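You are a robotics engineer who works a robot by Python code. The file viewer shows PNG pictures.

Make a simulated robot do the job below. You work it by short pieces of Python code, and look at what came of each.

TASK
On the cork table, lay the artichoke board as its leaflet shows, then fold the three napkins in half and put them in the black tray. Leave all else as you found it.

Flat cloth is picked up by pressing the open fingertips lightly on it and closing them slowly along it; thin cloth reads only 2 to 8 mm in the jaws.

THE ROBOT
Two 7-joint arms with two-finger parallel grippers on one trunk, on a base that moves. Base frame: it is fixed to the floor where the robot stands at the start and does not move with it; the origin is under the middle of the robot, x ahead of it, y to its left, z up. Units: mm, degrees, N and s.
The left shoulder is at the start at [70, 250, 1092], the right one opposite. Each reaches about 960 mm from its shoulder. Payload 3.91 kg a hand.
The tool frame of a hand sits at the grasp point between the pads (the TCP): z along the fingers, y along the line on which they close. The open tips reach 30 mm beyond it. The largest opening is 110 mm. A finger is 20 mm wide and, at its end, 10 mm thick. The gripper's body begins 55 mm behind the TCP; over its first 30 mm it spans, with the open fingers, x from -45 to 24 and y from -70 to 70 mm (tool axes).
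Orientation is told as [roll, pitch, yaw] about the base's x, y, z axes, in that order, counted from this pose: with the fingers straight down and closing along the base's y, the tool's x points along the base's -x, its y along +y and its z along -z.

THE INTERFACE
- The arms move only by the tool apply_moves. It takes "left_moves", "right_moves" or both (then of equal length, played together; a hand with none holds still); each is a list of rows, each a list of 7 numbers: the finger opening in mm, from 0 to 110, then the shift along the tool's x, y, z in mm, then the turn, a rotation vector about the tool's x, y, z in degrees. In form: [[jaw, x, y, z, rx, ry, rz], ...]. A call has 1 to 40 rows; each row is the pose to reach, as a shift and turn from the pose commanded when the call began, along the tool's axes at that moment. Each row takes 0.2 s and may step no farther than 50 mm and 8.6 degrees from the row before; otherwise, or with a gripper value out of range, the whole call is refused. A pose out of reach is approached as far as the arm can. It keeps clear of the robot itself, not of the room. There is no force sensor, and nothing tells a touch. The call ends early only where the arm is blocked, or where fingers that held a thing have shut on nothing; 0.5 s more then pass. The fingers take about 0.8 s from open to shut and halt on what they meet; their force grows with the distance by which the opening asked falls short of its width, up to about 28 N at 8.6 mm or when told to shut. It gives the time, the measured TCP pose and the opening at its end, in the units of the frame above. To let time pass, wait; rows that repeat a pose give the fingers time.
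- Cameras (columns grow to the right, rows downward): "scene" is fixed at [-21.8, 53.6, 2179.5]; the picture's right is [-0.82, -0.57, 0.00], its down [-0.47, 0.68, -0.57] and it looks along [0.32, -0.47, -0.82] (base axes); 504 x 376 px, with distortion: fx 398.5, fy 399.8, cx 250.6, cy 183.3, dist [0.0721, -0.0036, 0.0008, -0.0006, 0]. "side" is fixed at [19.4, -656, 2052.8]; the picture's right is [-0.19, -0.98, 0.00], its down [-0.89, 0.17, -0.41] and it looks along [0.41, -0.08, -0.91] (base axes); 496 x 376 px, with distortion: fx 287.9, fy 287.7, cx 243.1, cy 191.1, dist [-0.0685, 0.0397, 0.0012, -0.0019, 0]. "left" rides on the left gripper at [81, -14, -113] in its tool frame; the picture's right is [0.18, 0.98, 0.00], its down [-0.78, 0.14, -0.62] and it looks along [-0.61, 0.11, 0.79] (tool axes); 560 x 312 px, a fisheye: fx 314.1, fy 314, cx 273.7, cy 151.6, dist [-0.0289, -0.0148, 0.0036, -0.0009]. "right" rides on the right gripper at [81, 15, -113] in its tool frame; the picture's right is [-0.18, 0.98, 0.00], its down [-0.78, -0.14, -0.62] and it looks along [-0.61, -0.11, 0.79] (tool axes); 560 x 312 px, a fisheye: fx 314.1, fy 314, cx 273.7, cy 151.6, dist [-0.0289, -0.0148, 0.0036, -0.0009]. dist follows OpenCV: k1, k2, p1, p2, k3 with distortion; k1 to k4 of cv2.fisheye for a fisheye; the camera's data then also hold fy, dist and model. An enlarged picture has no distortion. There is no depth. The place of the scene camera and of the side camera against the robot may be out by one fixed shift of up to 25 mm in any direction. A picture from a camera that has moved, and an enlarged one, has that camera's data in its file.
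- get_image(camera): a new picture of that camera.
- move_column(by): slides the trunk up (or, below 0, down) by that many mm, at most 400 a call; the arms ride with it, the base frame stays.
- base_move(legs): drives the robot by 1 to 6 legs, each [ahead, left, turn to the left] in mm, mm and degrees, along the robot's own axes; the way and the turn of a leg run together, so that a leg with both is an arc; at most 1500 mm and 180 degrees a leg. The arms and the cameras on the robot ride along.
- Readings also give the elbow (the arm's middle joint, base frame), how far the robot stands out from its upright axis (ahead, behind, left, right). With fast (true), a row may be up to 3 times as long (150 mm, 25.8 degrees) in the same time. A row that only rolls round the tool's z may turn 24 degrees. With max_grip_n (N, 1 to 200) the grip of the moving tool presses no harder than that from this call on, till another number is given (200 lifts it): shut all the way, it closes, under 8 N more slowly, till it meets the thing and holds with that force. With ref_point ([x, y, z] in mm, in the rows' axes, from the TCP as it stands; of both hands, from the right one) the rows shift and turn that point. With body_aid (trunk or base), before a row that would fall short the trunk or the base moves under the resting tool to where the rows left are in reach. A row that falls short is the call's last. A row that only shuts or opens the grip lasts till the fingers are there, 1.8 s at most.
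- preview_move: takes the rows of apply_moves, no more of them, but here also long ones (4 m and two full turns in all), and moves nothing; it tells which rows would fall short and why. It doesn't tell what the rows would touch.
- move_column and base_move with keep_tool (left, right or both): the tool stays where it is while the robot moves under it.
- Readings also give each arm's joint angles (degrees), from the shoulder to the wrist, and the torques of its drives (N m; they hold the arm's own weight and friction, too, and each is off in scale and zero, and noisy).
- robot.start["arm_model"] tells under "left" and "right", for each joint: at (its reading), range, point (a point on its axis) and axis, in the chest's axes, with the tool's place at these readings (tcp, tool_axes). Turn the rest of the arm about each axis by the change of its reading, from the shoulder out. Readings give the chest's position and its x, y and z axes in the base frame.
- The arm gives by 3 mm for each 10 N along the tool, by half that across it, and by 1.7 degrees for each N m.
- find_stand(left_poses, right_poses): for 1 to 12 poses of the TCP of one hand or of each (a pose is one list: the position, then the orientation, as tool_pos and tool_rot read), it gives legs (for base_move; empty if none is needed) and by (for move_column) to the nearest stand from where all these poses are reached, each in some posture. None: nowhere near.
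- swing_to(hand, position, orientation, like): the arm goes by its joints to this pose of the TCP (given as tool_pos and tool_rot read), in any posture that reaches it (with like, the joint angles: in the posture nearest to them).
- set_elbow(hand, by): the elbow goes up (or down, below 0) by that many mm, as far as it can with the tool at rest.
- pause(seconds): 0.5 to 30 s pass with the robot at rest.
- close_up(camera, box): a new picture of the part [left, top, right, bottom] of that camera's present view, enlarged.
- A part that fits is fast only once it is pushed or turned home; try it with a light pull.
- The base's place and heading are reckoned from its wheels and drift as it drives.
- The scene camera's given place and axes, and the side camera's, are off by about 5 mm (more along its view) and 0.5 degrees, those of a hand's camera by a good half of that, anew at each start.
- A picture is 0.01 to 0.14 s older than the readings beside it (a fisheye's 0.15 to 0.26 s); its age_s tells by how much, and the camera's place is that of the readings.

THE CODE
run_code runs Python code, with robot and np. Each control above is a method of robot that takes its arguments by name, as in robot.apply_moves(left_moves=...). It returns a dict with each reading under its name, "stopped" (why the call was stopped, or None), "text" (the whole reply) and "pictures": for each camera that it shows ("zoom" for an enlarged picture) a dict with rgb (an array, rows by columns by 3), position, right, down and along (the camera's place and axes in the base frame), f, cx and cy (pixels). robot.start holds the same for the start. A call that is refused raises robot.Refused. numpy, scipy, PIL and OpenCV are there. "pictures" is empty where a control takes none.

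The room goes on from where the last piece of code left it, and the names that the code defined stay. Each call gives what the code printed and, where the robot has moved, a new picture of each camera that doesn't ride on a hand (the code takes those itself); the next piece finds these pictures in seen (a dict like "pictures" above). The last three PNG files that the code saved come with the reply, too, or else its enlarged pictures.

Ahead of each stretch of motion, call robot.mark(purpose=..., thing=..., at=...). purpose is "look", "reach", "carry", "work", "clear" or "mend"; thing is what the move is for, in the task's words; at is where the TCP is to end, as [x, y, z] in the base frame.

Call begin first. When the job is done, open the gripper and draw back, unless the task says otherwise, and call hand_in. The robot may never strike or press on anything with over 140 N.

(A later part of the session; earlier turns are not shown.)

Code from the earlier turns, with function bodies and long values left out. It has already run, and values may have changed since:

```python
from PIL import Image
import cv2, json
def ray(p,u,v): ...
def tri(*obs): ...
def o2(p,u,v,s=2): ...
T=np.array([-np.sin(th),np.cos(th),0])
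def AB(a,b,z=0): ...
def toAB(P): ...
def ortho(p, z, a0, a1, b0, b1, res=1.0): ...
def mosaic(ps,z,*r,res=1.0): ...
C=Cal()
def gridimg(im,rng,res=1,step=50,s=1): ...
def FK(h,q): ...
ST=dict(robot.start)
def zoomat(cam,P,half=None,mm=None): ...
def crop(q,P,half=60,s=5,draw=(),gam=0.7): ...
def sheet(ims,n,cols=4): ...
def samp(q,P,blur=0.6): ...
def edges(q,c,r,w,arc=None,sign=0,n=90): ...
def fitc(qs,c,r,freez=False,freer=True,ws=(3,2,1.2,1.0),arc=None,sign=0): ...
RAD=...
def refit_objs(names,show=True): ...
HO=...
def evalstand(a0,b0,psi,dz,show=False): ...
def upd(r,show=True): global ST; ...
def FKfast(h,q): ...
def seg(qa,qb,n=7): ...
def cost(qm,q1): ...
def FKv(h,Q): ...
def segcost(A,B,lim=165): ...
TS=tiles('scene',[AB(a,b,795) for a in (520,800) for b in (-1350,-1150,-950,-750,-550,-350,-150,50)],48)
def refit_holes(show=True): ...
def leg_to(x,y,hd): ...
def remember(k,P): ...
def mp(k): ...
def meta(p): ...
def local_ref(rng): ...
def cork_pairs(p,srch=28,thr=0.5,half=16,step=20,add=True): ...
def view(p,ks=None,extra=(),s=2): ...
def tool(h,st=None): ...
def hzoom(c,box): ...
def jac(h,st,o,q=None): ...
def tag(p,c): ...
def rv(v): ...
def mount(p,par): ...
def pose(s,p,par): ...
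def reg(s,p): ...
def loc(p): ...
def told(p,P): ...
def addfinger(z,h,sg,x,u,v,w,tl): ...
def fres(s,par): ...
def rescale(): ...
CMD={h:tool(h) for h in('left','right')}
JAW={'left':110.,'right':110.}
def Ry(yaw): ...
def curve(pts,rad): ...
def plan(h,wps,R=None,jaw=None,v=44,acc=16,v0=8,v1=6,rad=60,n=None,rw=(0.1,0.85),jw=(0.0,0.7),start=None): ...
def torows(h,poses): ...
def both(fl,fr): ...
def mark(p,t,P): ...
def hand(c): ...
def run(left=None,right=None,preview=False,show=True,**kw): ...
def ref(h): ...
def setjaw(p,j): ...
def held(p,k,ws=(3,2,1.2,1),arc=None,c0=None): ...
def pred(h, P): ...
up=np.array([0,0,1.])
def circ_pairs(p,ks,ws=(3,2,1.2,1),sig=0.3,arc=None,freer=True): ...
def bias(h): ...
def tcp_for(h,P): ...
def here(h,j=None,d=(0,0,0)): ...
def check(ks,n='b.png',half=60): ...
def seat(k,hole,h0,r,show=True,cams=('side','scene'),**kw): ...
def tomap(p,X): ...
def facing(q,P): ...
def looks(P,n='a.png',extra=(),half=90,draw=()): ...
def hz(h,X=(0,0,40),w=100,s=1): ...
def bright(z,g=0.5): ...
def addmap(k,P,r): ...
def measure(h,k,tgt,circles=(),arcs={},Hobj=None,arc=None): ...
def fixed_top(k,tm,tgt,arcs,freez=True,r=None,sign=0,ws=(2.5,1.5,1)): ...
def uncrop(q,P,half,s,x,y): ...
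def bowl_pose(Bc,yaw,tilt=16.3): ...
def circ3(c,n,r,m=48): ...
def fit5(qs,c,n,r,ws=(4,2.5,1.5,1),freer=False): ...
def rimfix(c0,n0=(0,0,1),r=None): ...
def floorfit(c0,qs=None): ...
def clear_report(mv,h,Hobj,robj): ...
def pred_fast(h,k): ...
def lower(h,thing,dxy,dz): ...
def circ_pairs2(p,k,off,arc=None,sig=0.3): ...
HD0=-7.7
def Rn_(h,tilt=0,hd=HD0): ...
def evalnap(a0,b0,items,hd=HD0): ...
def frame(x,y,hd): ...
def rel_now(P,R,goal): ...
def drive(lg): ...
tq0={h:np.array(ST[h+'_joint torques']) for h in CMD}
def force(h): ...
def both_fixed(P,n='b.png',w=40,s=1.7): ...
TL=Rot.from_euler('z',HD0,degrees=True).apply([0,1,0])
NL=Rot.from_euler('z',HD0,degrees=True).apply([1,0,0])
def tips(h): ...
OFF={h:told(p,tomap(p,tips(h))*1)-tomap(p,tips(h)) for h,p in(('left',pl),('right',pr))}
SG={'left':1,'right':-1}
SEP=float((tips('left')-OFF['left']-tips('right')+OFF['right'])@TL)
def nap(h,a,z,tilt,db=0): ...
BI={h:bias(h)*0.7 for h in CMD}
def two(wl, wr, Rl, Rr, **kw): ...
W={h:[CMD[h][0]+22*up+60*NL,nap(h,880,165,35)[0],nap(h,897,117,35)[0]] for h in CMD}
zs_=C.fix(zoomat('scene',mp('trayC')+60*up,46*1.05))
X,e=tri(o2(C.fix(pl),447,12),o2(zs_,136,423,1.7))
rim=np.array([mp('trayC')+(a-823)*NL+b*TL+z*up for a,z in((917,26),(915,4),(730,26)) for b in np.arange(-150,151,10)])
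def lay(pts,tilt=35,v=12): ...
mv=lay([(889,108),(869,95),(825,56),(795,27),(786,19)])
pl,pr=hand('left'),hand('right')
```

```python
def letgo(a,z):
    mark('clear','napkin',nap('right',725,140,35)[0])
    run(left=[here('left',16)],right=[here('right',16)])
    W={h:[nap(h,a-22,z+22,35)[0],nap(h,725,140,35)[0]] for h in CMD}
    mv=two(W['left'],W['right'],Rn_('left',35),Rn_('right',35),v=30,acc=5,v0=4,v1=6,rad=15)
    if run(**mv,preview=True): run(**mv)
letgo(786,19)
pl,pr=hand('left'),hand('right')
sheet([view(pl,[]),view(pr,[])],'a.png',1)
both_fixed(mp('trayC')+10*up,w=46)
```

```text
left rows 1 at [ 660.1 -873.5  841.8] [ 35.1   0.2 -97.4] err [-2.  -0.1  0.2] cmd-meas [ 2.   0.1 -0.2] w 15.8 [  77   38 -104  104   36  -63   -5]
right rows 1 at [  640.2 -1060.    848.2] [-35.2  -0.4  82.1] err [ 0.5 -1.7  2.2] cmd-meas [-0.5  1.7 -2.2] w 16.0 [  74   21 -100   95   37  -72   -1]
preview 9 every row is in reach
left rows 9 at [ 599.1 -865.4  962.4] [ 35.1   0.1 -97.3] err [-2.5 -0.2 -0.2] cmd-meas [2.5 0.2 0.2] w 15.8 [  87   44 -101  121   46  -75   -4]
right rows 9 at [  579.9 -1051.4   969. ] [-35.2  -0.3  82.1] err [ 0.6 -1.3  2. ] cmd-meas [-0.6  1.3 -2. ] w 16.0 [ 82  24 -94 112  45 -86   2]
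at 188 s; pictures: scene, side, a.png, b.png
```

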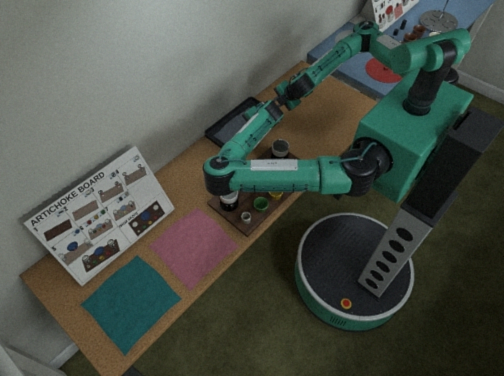

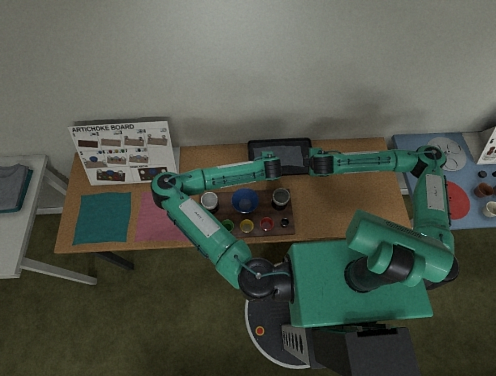

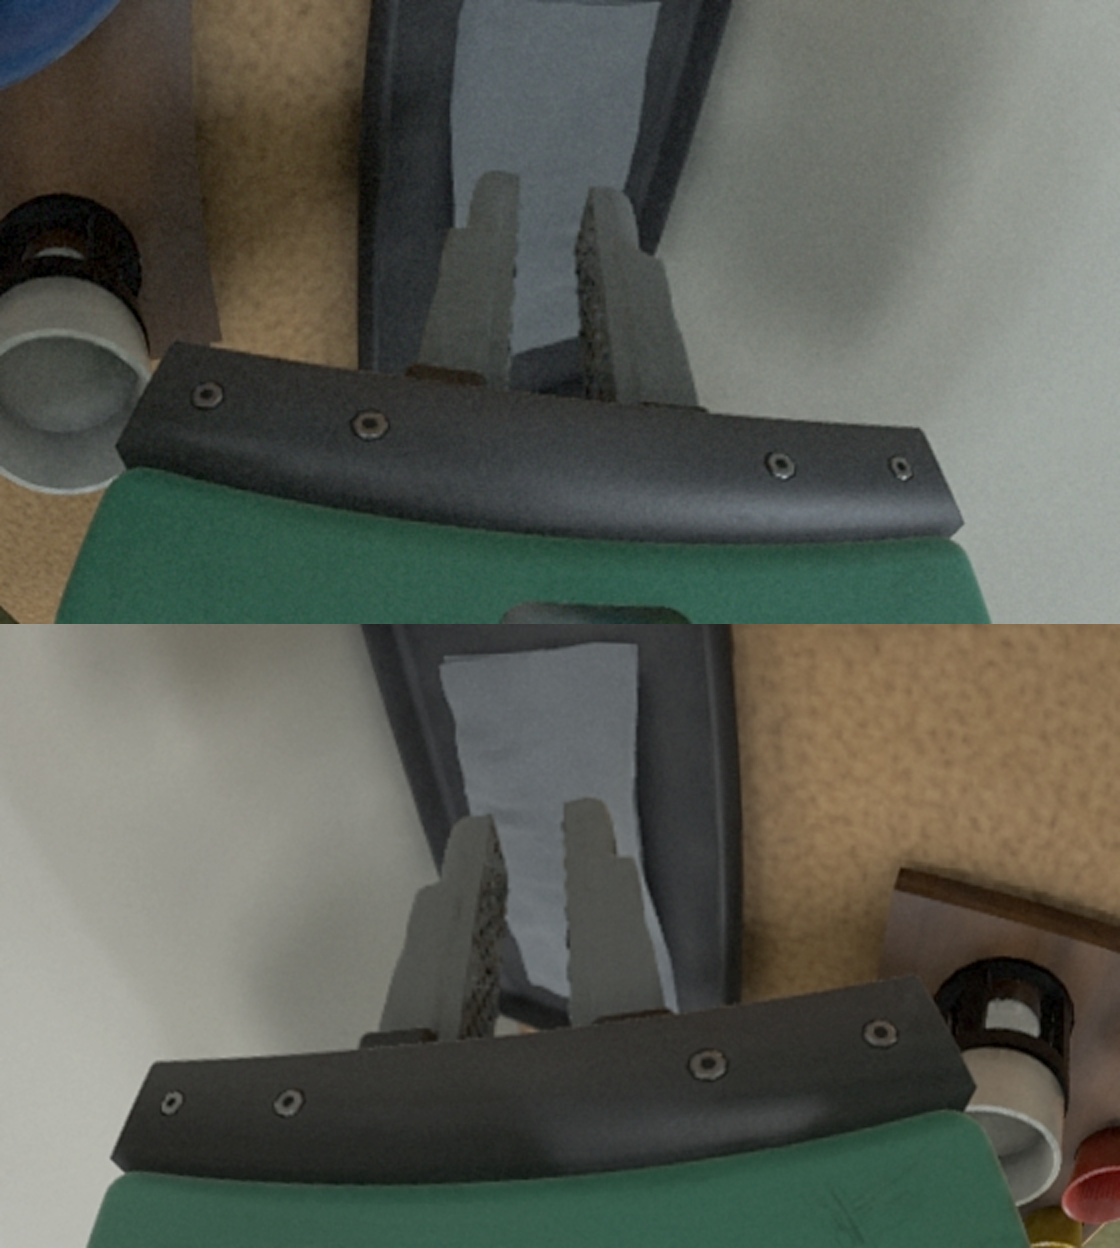

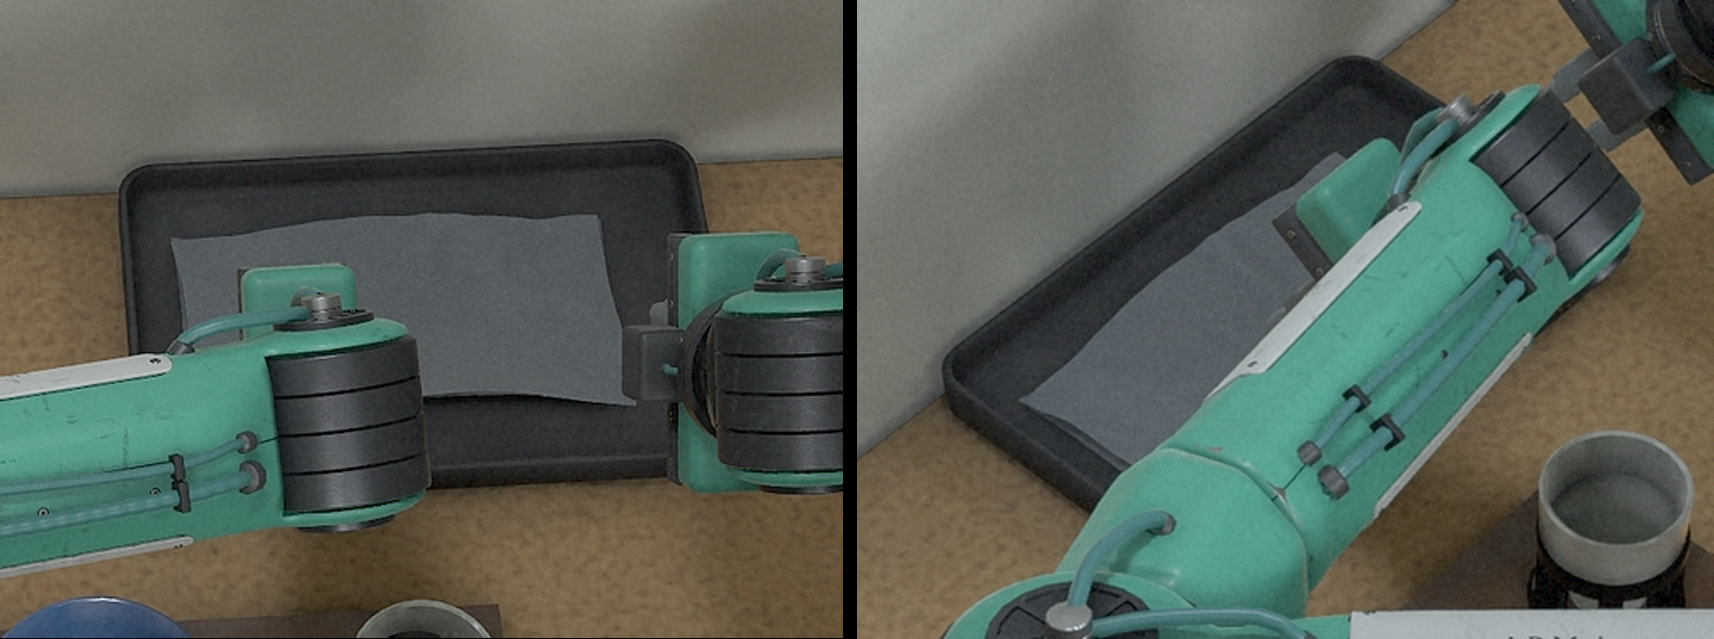

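```python
def goto_napkin(k,b0):
    G=AB(125,b0);goal=(G[0],G[1],HD0)
    tg={h:rel_now(mp(k+h)+185*up+OFF[h]*[1,1,0],Rn_(h),goal) for h in CMD}
    mark('reach',k+' napkin',mp(k+'right')+30*up)
    mv=two([tg['left'][0]],[tg['right'][0]],tg['left'][1],tg['right'][1],jaw=46,v=40,acc=10,v0=6,v1=6,rw=(0.1,0.9))
    assert run(**mv,preview=True);run(**mv)
    drive(leg_to(*goal))
    pl,pr=hand('left'),hand('right')
    for p in(pl,pr): cork_pairs(p,srch=20,half=14,step=14)
    C.solve(False);rescale();print(C.par['st%d'%C.cur],C.zt)
    return pl,pr
pl,pr=goto_napkin('pink',-520)
sheet([view(pl,['pinkleft','pinkright']+list(HO)),view(pr,['pinkleft','pinkright']+list(HO))],'a.png',1)
both_fixed(mp('trayC')+10*up,w=46)
mS=mosaic([C.fix(z) for z in TS],C.zt+1.5,400,720,-480,-160,res=0.5)
for h in CMD:
    a,b,_=toAB(mp('pink'+h));cv2.circle(mS,(int((-160-b)*2),int((720-a)*2)),5,(255,255,0),-1)
Image.fromarray(gridimg(mS,(400,720,-480,-160),0.5,20)).save('c.png')
```

```text
preview 8 every row is in reach
left rows 8 at [ 467.9 -718.   983.9] [  0.   -0.2 -97.3] err [-3.4 -0.9 -0.8] cmd-meas [3.4 0.9 0.8] w 45.9 [ 93  67 -99 131  87 -84 -26]
right rows 8 at [ 447.4 -901.5  986. ] [-0.2 -0.1 82.2] err [ 0.1 -0.8  1.3] cmd-meas [-0.1  0.8 -1.3] w 46.1 [ 79   4 -84 104  80 -97   9]
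t 192.4 stopped None {}
  left [ 528.2 -306.4  983.5] [  0.   -0.3 -97.9] 45.9 [ 93  67 -99 131  87 -84 -26] elb [ 391.   34. 1209.]
  right [ 505.6 -489.7  986. ] [-0.3  0.  81.6] 46.1 [ 79   5 -84 105  80 -97   9] elb [ 485. -862. 1129.]
[63.2, -536.3, -8.5] [ 131. -524.    0.]
pic127 left cork 16 off(ab) [ 0.3 -8.6]
pic128 right cork 101 off(ab) [-1.9 -9.3]
[-4.31 -7.91 -0.  ] 799.6853505298662
at 192 s; pictures: scene, side, a.png, b.png, c.png
```

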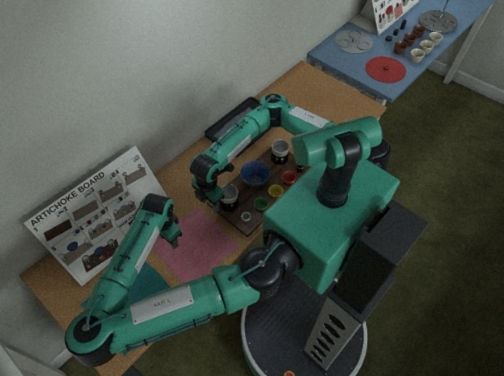

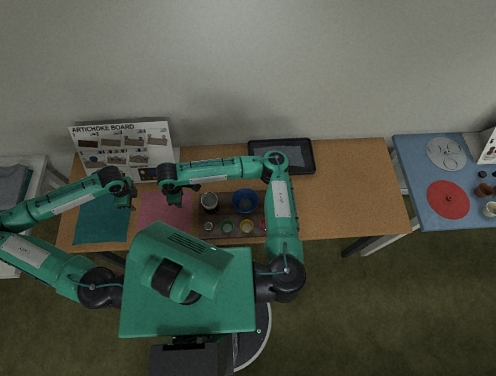

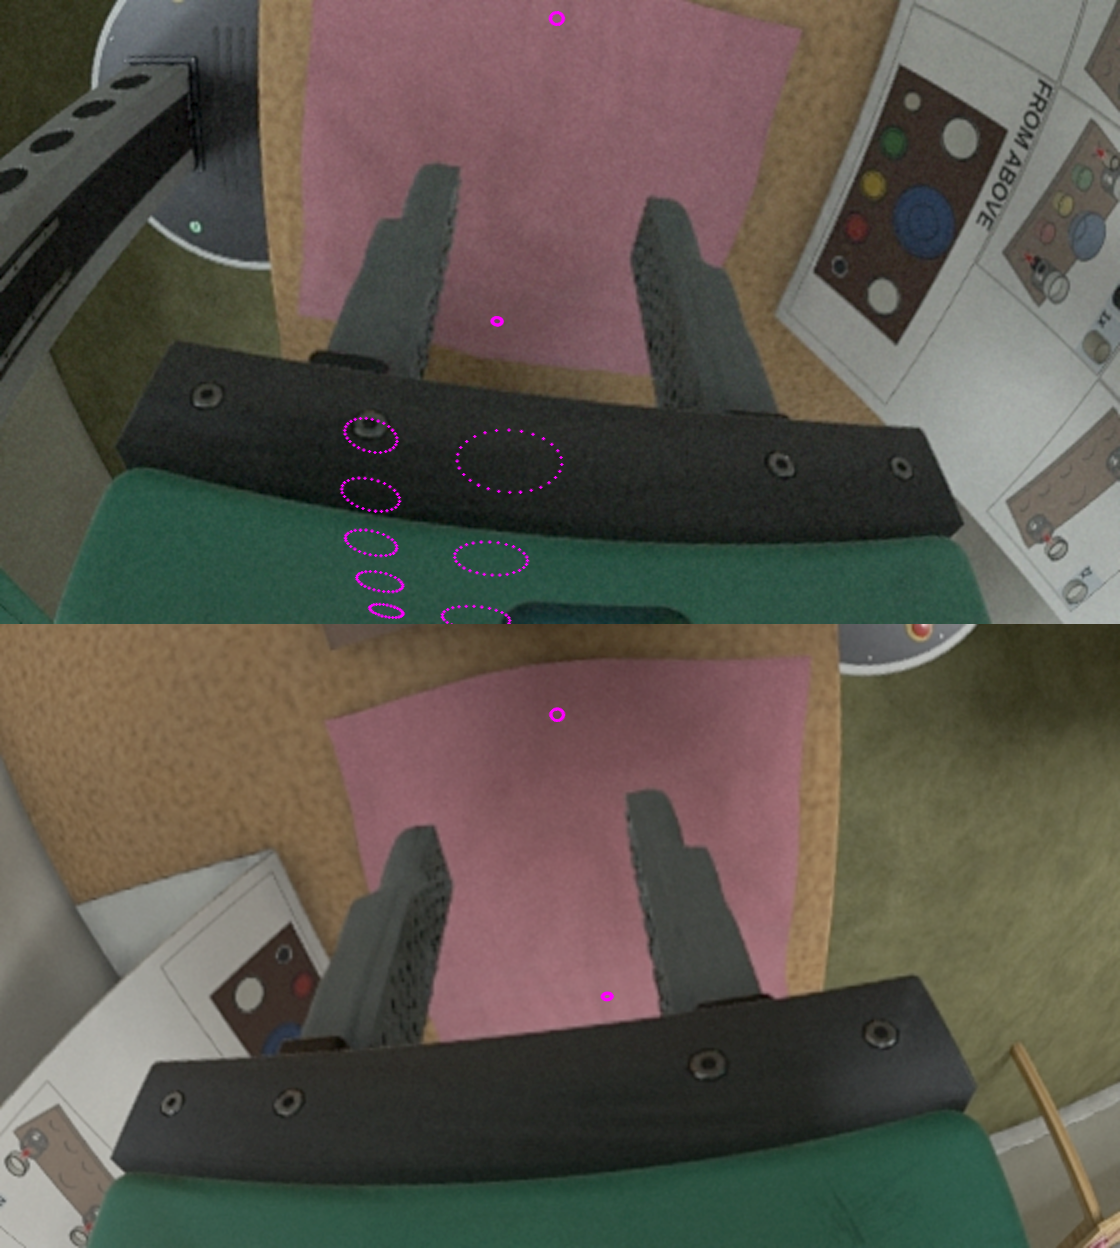

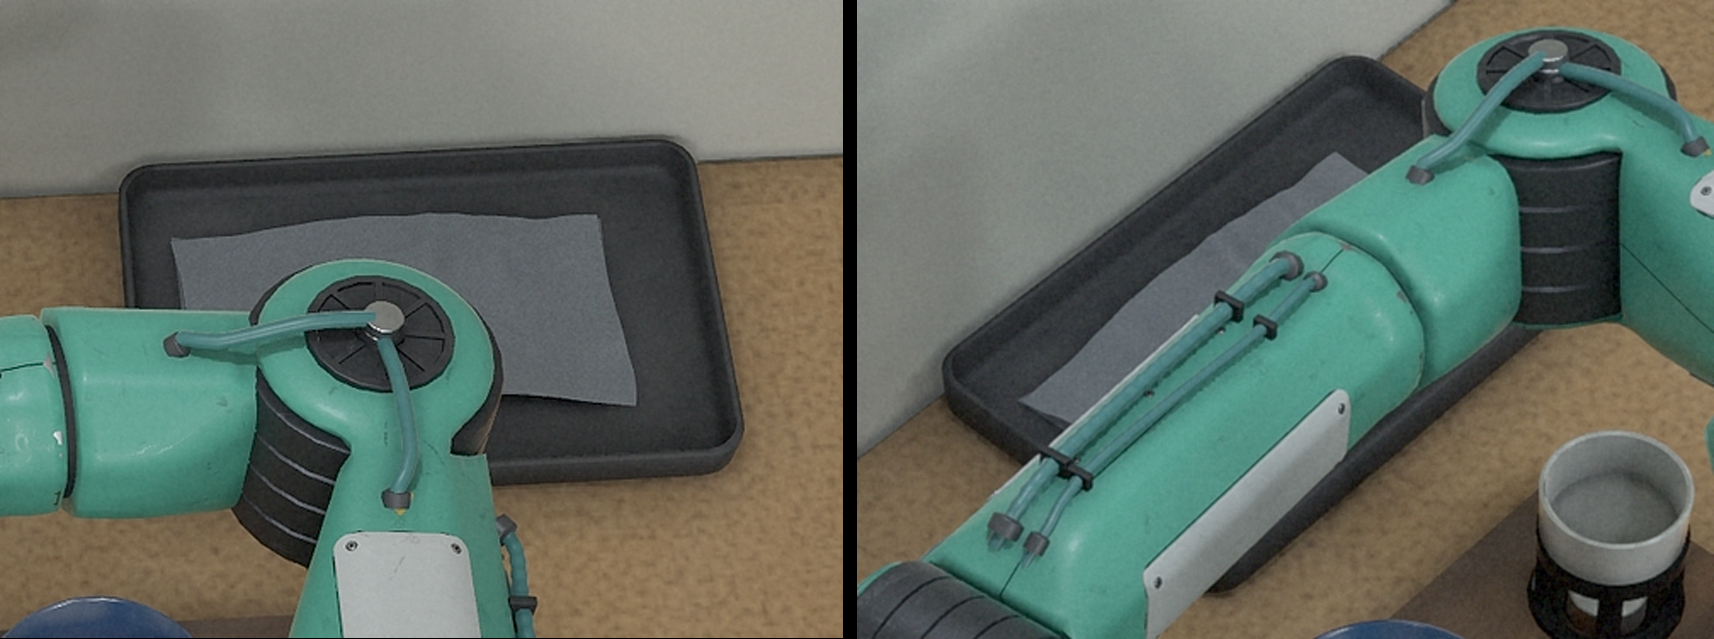

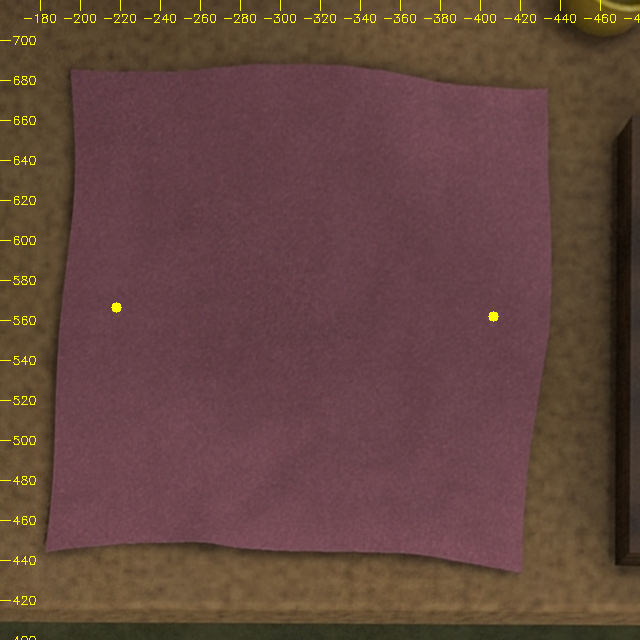

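```python
a,b,_=toAB(mp('pinkright'));remember('pinkright',AB(556.5,b,C.zt))
def approach(k,pl,pr):
    global HDN
    d=mp(k+'left')-mp(k+'right');HDN=float(np.degrees(np.arctan2(d[1],d[0]))-90);print('heading',HDN)
    gL,gR=told(pl,mp(k+'left')),told(pr,mp(k+'right'))
    mark('reach',k+' napkin',gR+30*up)
    mv=both(lambda n:plan('left',[gL+50*up+bias('left')*0.6],Rn_('left',0,HDN),n=n),lambda n:plan('right',[gR+50*up+bias('right')*0.6],Rn_('right',0,HDN),n=n))
    assert run(**mv,preview=True);run(**mv)
    pl,pr=hand('left'),hand('right')
    for p in(pl,pr): cork_pairs(p,srch=12,half=14,step=14)
    C.solve(False);rescale()
    gL,gR=told(pl,mp(k+'left')),told(pr,mp(k+'right'));print(gL,gR,tips('left'),tips('right'))
    sheet([view(pl,[k+'left',k+'right']),view(pr,[k+'left',k+'right'])],'a.png',1)
    return gL,gR
def press(k,gL,gR):
    global tq0
    Tl=gL+29.5*up+bias('left')*0.7;Tr=gR+28.8*up+bias('right')*0.7
    mark('reach',k+' napkin',Tr)
    tq0={h:np.array(ST[h+'_joint torques']) for h in CMD}
    run(**both(lambda n:plan('left',[Tl],n=n,v1=1.5,acc=4),lambda n:plan('right',[Tr],n=n,v1=1.5,acc=4)))
    for h in CMD: print(h,force(h))
gL,gR=approach('pink',pl,pr)
def trayview(n='b.png',z=8,cams=('side',)):
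    c=toAB(mp('trayC'));RT=(int(c[0]-120),int(c[0]+120),int(c[1]-175),int(c[1]+175));ims=[]
    for cam in cams:
        im=ortho(C.fix(zoomat(cam,mp('trayC'),50)),C.zt+z,*RT,res=0.4)[0];im=np.ascontiguousarray((255*(im/255.)**0.6).astype('uint8'))
        for a in range(720,931,20):
            i=int((RT[1]-(c[0]+a-823))/0.4);cv2.line(im,(0,i),(14,i),(255,255,0),1);cv2.putText(im,str(a),(16,i+4),0,0.4,(255,255,0))
        ims.append(im)
    sheet(ims,n,2)
trayview(cams=('side','scene'))
```

```text
heading -10.231382473660958
preview 6 every row is in reach
left rows 6 at [ 528.9 -291.2  847.3] [  0.   -0.2 -99.5] err [-4.3 -2.1 -0.7] cmd-meas [4.3 2.1 0.7] w 45.9 [  80   66 -107  124   70  -71  -28]
right rows 6 at [ 500.6 -472.2  854.8] [-0.3 -0.2 80.1] err [ 0.5 -2.1  1.9] cmd-meas [-0.5  2.1 -1.9] w 46.1 [ 69   2 -94  98  68 -88   8]
pic129 left cork 22 off(ab) [0.5 9.3]
pic130 right cork 37 off(ab) [ 0.1 10.4]
[ 529.53 -299.51  798.27] [ 498.65 -480.81  802.63] [ 528.88 -291.3   817.3 ] [ 500.77 -472.12  824.8 ]
at 194 s; pictures: scene, side, a.png, b.png
```

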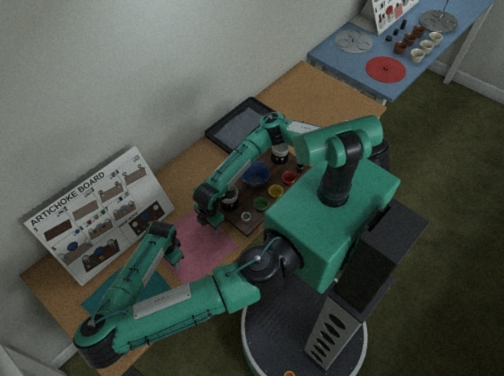

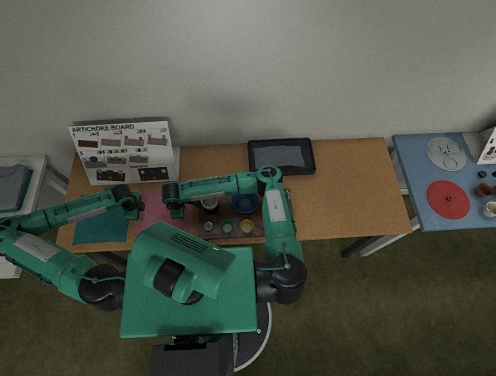

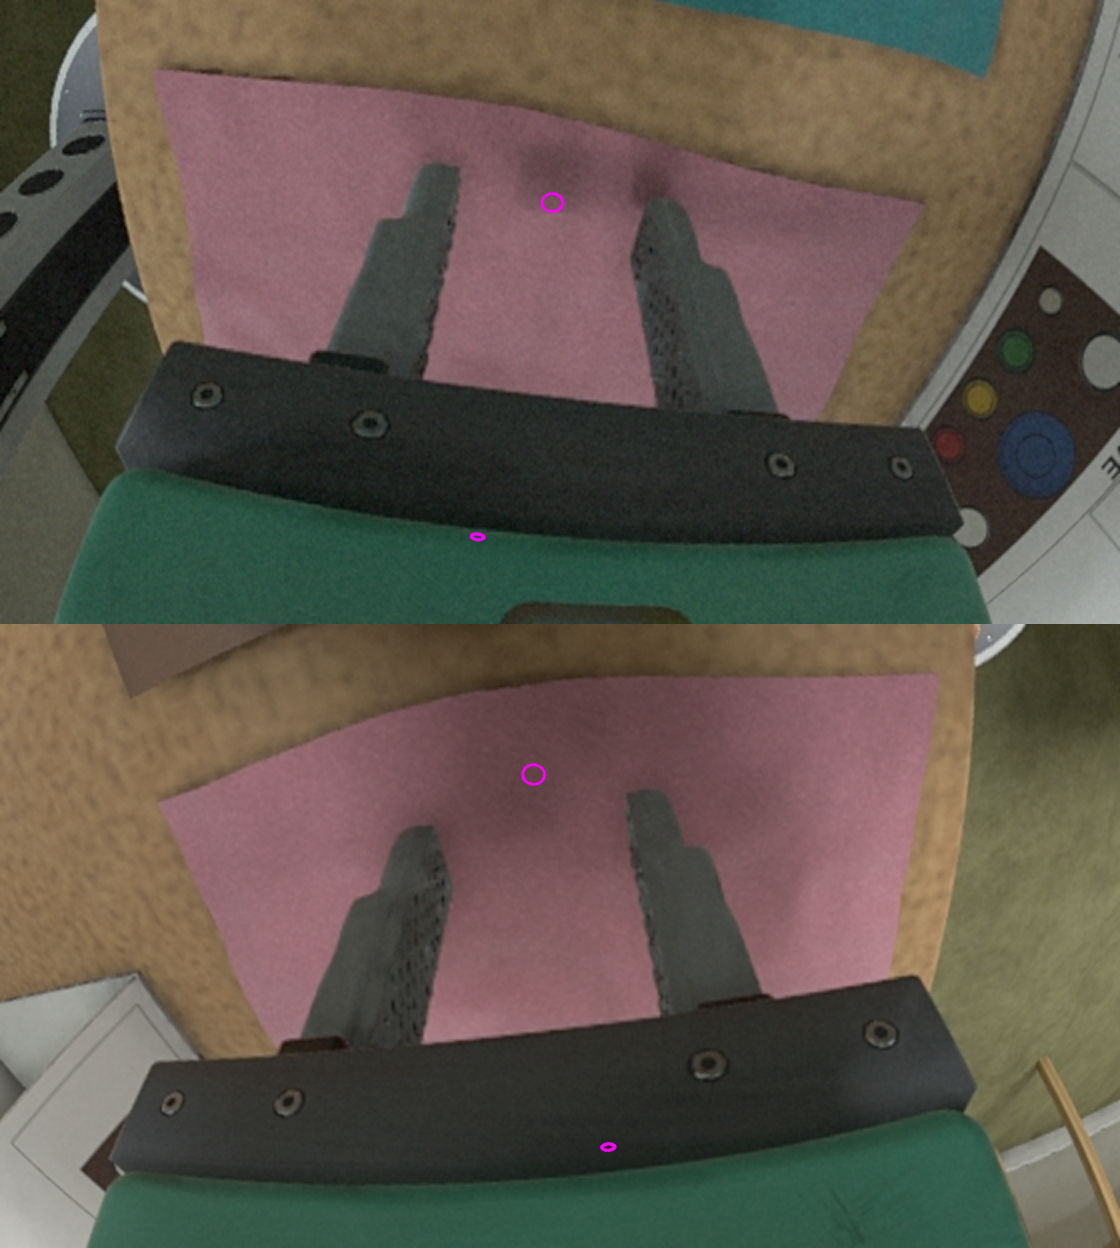

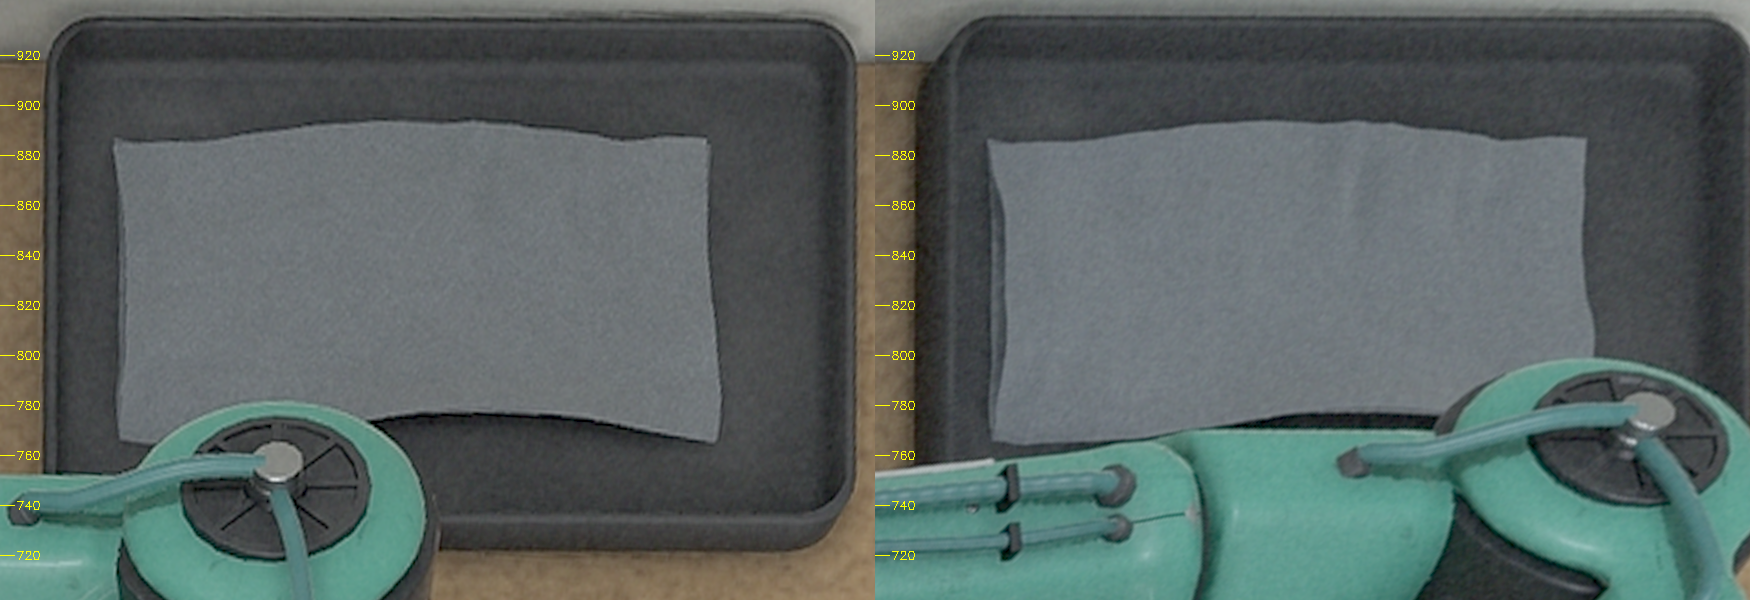

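```python
C.pairs=[p for p in C.pairs if p[0].get('id') not in('pic127','pic128','pic109','pic110')]
pl,pr=hand('left'),hand('right')
for p in(pl,pr): cork_pairs(p,srch=12,half=14,step=14)
C.solve(False);rescale();print(C.par['st%d'%C.cur],C.zt)
gL,gR=told(pl,mp('pinkleft')),told(pr,mp('pinkright'));print(gL,gR)
def press(k,gL,gR):
    global tq0
    Tl=gL+29.5*up+bias('left')*0.9;Tr=gR+28.6*up+bias('right')*0.7
    mark('reach',k+' napkin',Tr)
    tq0={h:np.array(ST[h+'_joint torques']) for h in CMD}
    run(**both(lambda n:plan('left',[Tl+10*up,Tl],n=n,v1=1.5,acc=4,rad=5),lambda n:plan('right',[Tr+10*up,Tr],n=n,v1=1.5,acc=4,rad=5)))
    for h,g in(('left',gL),('right',gR)): print(h,force(h),'tips-target',(tips(h)-g).round(1))
press('pink',gL,gR)
```

```text
pic131 left cork 24 off(ab) [0.3 3.7]
pic132 right cork 36 off(ab) [-0.5  4.6]
[-2.46  1.83 -0.  ] 799.5260050911837
[ 529.61 -299.99  797.92] [ 498.38 -481.32  802.79]
left rows 4 at [ 529.8 -301.1  829.4] [  0.   -0.1 -99.4] err [-3.7 -3.   2. ] cmd-meas [ 3.7  3.  -2. ] w 45.9 [  78   63 -108  123   68  -69  -27]
right rows 4 at [ 498.3 -481.9  834.3] [-0.3 -0.3 80.1] err [ 0.2 -2.   2.9] cmd-meas [-0.2  2.  -2.9] w 45.9 [ 68   4 -95  98  66 -87   8]
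left (array([ 1.9, -1.1, -9.2]), array([-2.7, -0.5, -1.8, -1.5, -0.1,  0.3, -0.1])) tips-target [ 0.2 -1.2  1.5]
right (array([ 0.2,  2. , -4. ]), array([-1.6, -0.6, -0.8, -0.7,  0.2, -0.1, -0. ])) tips-target [ 0.1 -0.4  1.5]
at 195 s; pictures: scene, side
```

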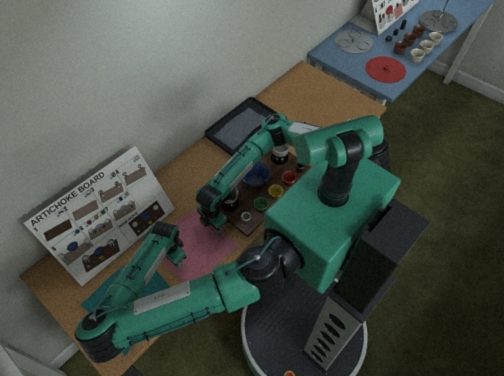

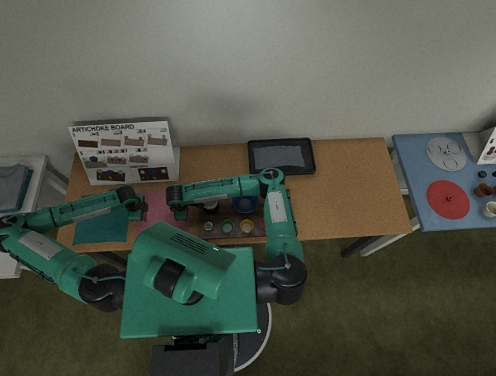

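```python
def resync(keepz=True):
    for h,bv in(('left',(1.4,0.5,0.6)),('right',(-0.4,0.7,-0.7))):
        P,R=tool(h);Pn=P+bv
        if keepz: Pn[2]=CMD[h][0][2]
        CMD[h]=(Pn,R)
def pinch(k):
    mark('work',k+' napkin',CMD['right'][0]+240*up)
    js=[41,35,29,23,17,11,5,0]
    run(left=[here('left',j) for j in js],right=[here('right',j,(0,0,-0.4)) for j in js])
    pl,pr=hand('left'),hand('right');sheet([view(pl,[]),view(pr,[])],'a.png',1)
resync();pinch('pink')
```

```text
left rows 8 at [ 530.  -301.3  829.3] [  0.   -0.2 -99.5] err [-1.2 -0.7  1.9] cmd-meas [ 1.2  0.7 -1.9] w 1.9 [  78   63 -108  123   68  -69  -27]
right rows 8 at [ 498.3 -481.6  834.2] [ 0.   0.  79.9] err [ 0.4 -0.4  3.2] cmd-meas [-0.4  0.4 -3.2] w 2.1 [ 68   4 -95  98  67 -87   8]
at 199 s; pictures: scene, side, a.png
```

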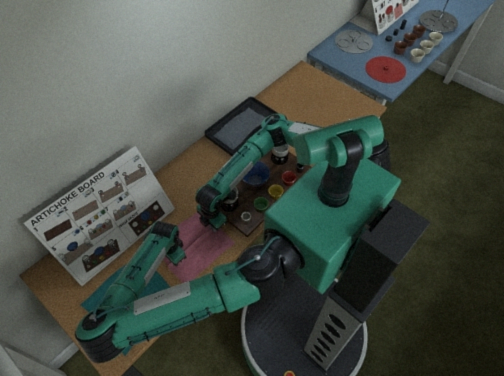

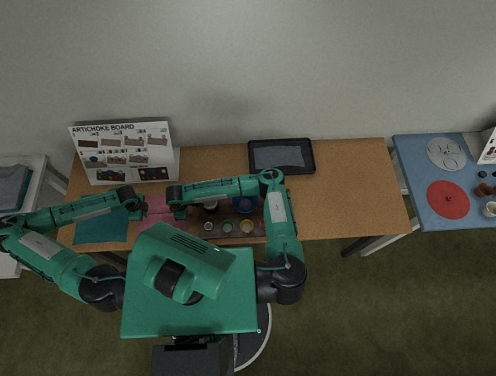

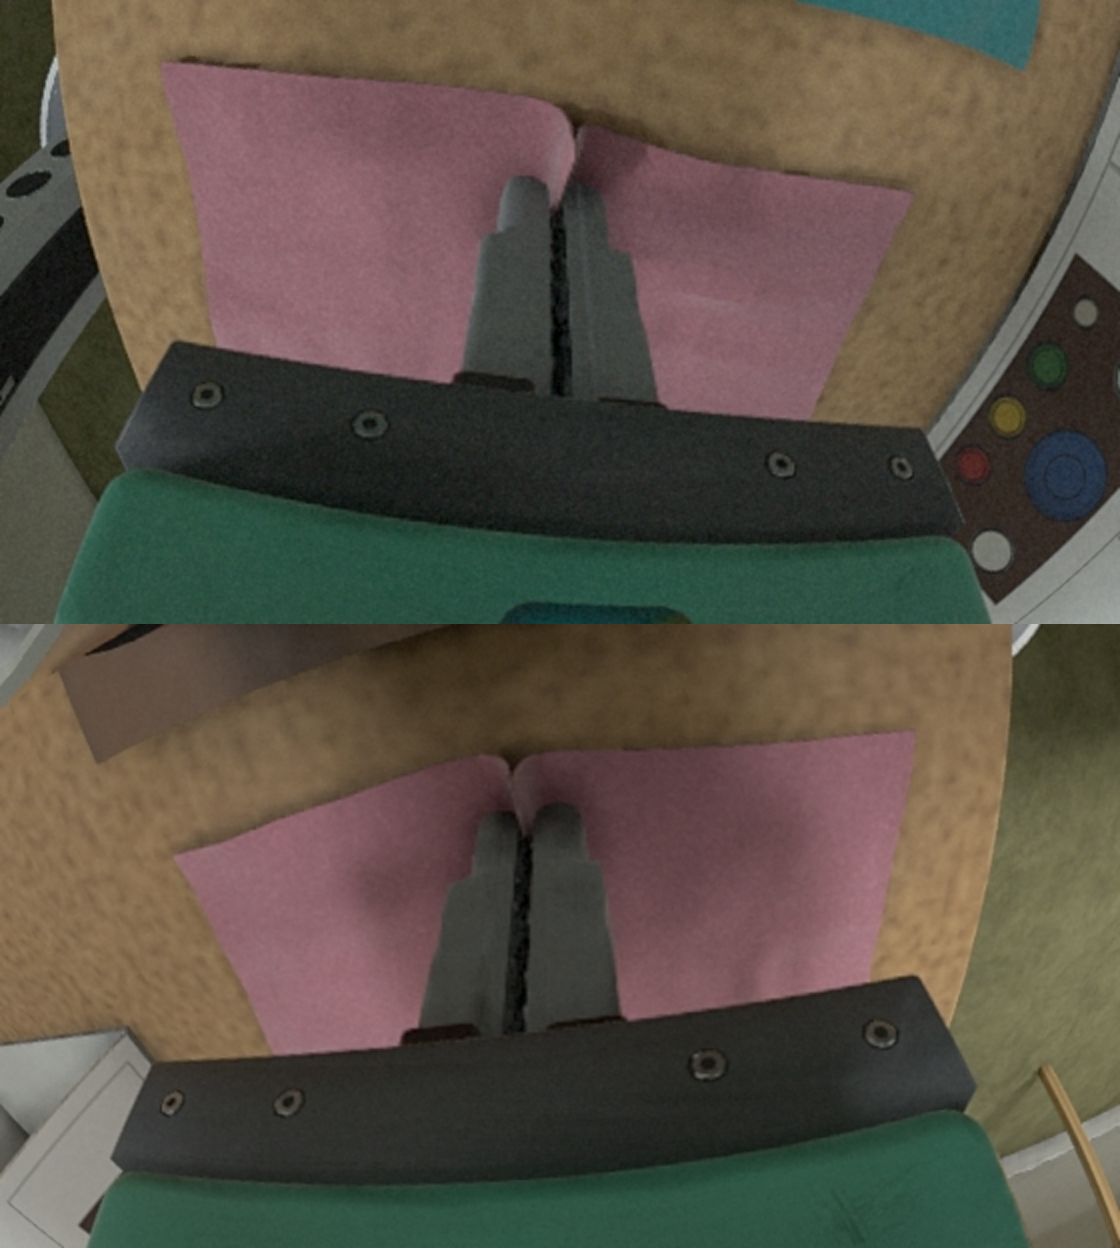

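```python
def lift_and_bring(k,b0=-800):
    global SEP
    Pl,Pr=CMD['left'][0]+150*up,CMD['right'][0]+150*up
    mark('work',k+' napkin',Pr)
    run(**both(lambda n:plan('left',[Pl],n=n,v=20,acc=5,v0=3,v1=6),lambda n:plan('right',[Pr],n=n,v=20,acc=5,v0=3,v1=6)))
    assert min(ST['left_gripper_width'],ST['right_gripper_width'])>1.0
    pl,pr=hand('left'),hand('right');sheet([view(pl,[]),view(pr,[])],'a.png',1)
    resync(False)
    d=(CMD['left'][0]-CMD['right'][0]);sep=np.linalg.norm(d[:2])-1.0;print('sep',sep)
    G=AB(125,b0);goal=(G[0],G[1],HD0)
    tg={h:rel_now(AB(690,-880,0)+SG[h]*sep/2*TL+(C.zt+280+SG[h]*d[2]/2)*up,Rn_(h),goal) for h in CMD}
    mark('carry',k+' napkin',nap('right',775,24,35)[0])
    W={h:[CMD[h][0]*[1,1,0]+tg[h][0][2]*up,tg[h][0]] for h in CMD}
    mv=two(W['left'],W['right'],tg['left'][1],tg['right'][1],v=32,acc=5,v0=5,v1=3,rad=50)
    print([(toAB(p[1]+30*p[2][:,2])-[0,0,C.zt]).round().tolist() for p in mv['right']])
    assert run(**mv,preview=True);run(**mv)
    drive(leg_to(*goal))
lift_and_bring('pink')
```

```text
left rows 10 at [ 529.8 -301.2  977.4] [ -0.1   0.  -99.4] err [-1.4 -0.6 -0. ] cmd-meas [1.4 0.6 0. ] w 1.9 [ 92  68 -99 130  86 -84 -29]
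right rows 10 at [ 498.5 -481.2  982. ] [-0.1  0.1 80. ] err [0.6 0.  1. ] cmd-meas [-0.6  0.  -1. ] w 2.1 [ 79   3 -84 104  80 -98  12]
sep 181.8213608963679
[[555.0, -413.0, 159.0], [556.0, -413.0, 171.0], [556.0, -413.0, 187.0], [556.0, -414.0, 209.0], [559.0, -420.0, 233.0], [570.0, -442.0, 250.0], [583.0, -470.0, 252.0], [596.0, -498.0, 252.0], [609.0, -526.0, 252.0], [622.0, -554.0, 252.0], [636.0, -583.0, 252.0], [649.0, -611.0, 252.0], [661.0, -637.0, 252.0], [671.0, -658.0, 252.0], [680.0, -676.0, 252.0], [686.0, -689.0, 252.0], [690.0, -698.0, 252.0], [693.0, -703.0, 252.0]]
preview 18 every row is in reach
left rows 18 at [ 621.5 -605.3 1077.8] [  0.2  -0.1 -98.8] err [-3.2 -0.1 -0.1] cmd-meas [3.2 0.1 0.1] w 1.9 [ 99  20 -92  96  98 -90 -15]
right rows 18 at [ 597.1 -786.9 1081.9] [-0.2  0.  81.1] err [-0.8 -1.9  0.7] cmd-meas [ 0.8  1.9 -0.7] w 2.1 [  89   40  -79  105   92 -100  -24]
t 208.3 stopped None {}
  left [ 584.2 -869.3 1078.4] [  0.2   0.  -98. ] 1.9 [ 99  20 -92  96  99 -90 -15] elb [ 516. -502. 1264.]
  right [  562.3 -1051.5  1082.1] [-0.2 -0.4 82. ] 2.1 [  89   40  -78  106   92 -100  -24] elb [  346. -1347.  1201.]
[24.7, -806.8, -7.3] [ 127. -797.    0.]
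at 208 s; pictures: scene, side, a.png
```

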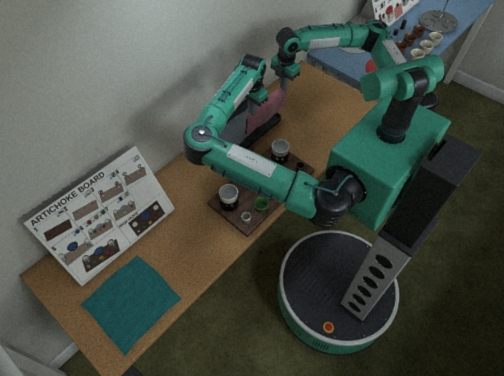

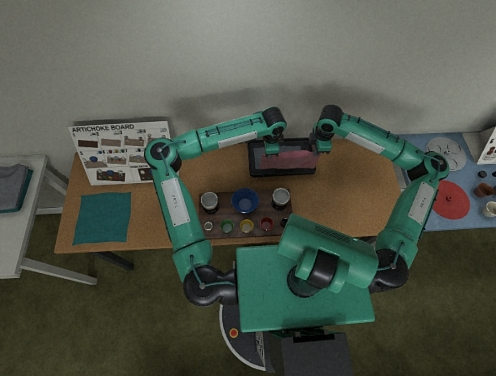

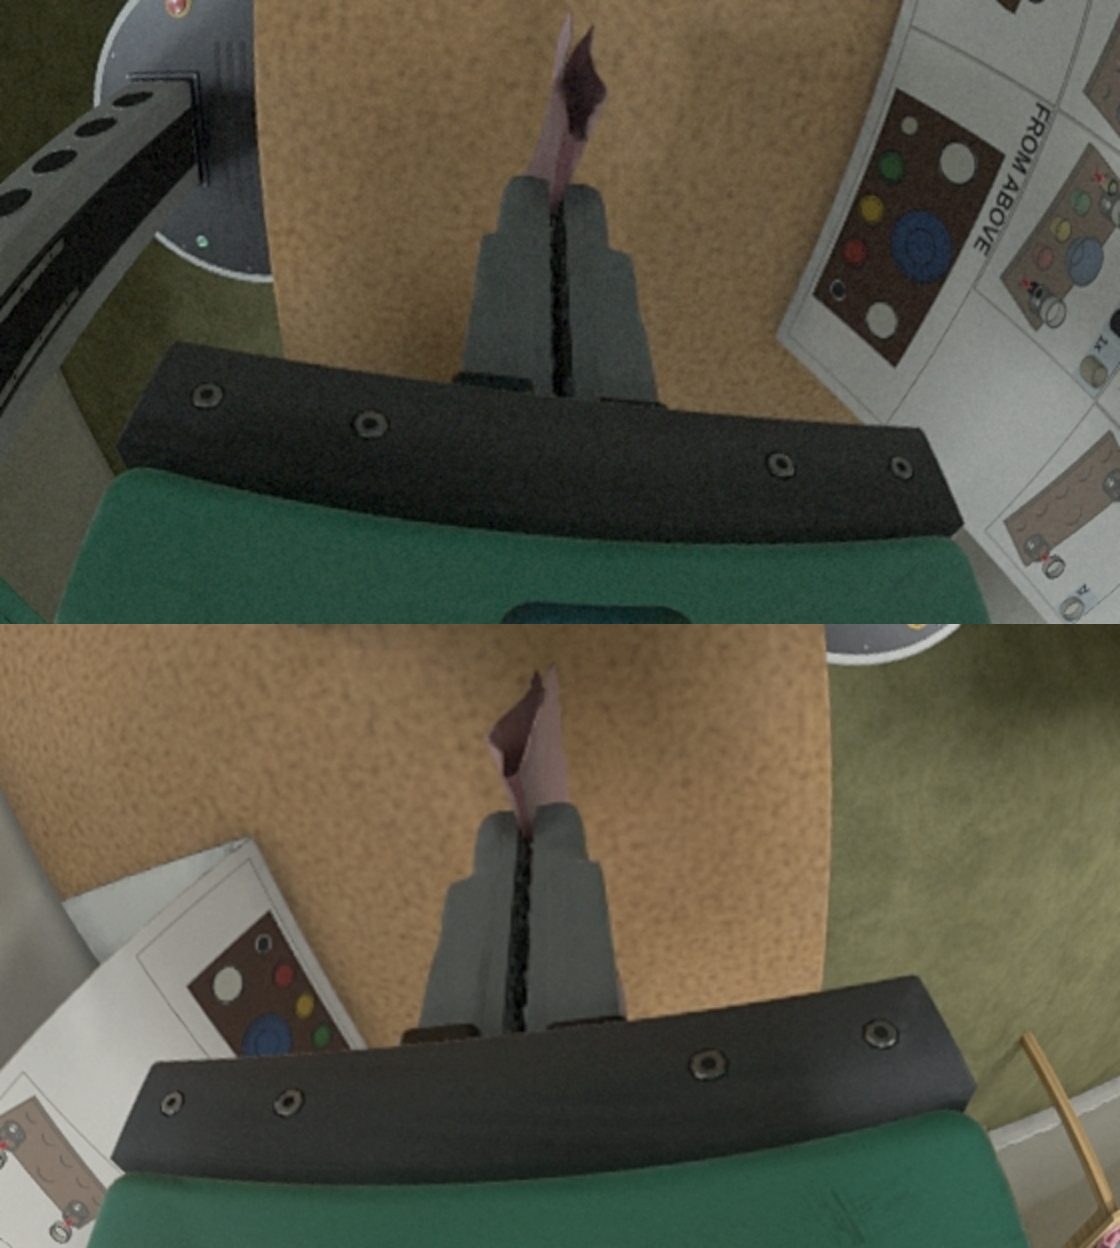

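```python
def register():
    global OFF,SEP,BI
    pl,pr=hand('left'),hand('right')
    for p in(pl,pr): cork_pairs(p,srch=20,half=14,step=14)
    C.solve(False);rescale();print(ST['t'],C.par['st%d'%C.cur],C.zt)
    OFF={h:tips(h)-tomap(p,tips(h)) for h,p in(('left',pl),('right',pr))}
    print({h:(toAB(tips(h)-OFF[h]-mp('trayC'))+[823,0,0]).round(1) for h in OFF},OFF)
    resync(False);BI={h:bias(h)*0.7 for h in CMD}
    SEP=float((tips('left')-OFF['left']-tips('right')+OFF['right'])@TL);print('SEP',SEP)
    return pl,pr
pl,pr=register()
sheet([view(pl,list(HO)),view(pr,list(HO))],'a.png',1)
both_fixed(mp('trayC')-100*NL+150*up,w=46)
```

```text
pic137 left cork 43 off(ab) [ 0.5 -1. ]
pic138 right cork 43 off(ab) [-1.5 -0. ]
208.3 [-3.24  1.73 -0.  ] 799.5166573227662
{'left': array([690.8,  91.8, 251.2]), 'right': array([689.7, -95.3, 249.7])} {'left': array([-2.57, -0.56, -2.33]), 'right': array([0.42, 2.85, 2.92])}
SEP 187.06812320214934
at 209 s; pictures: a.png, b.png
```

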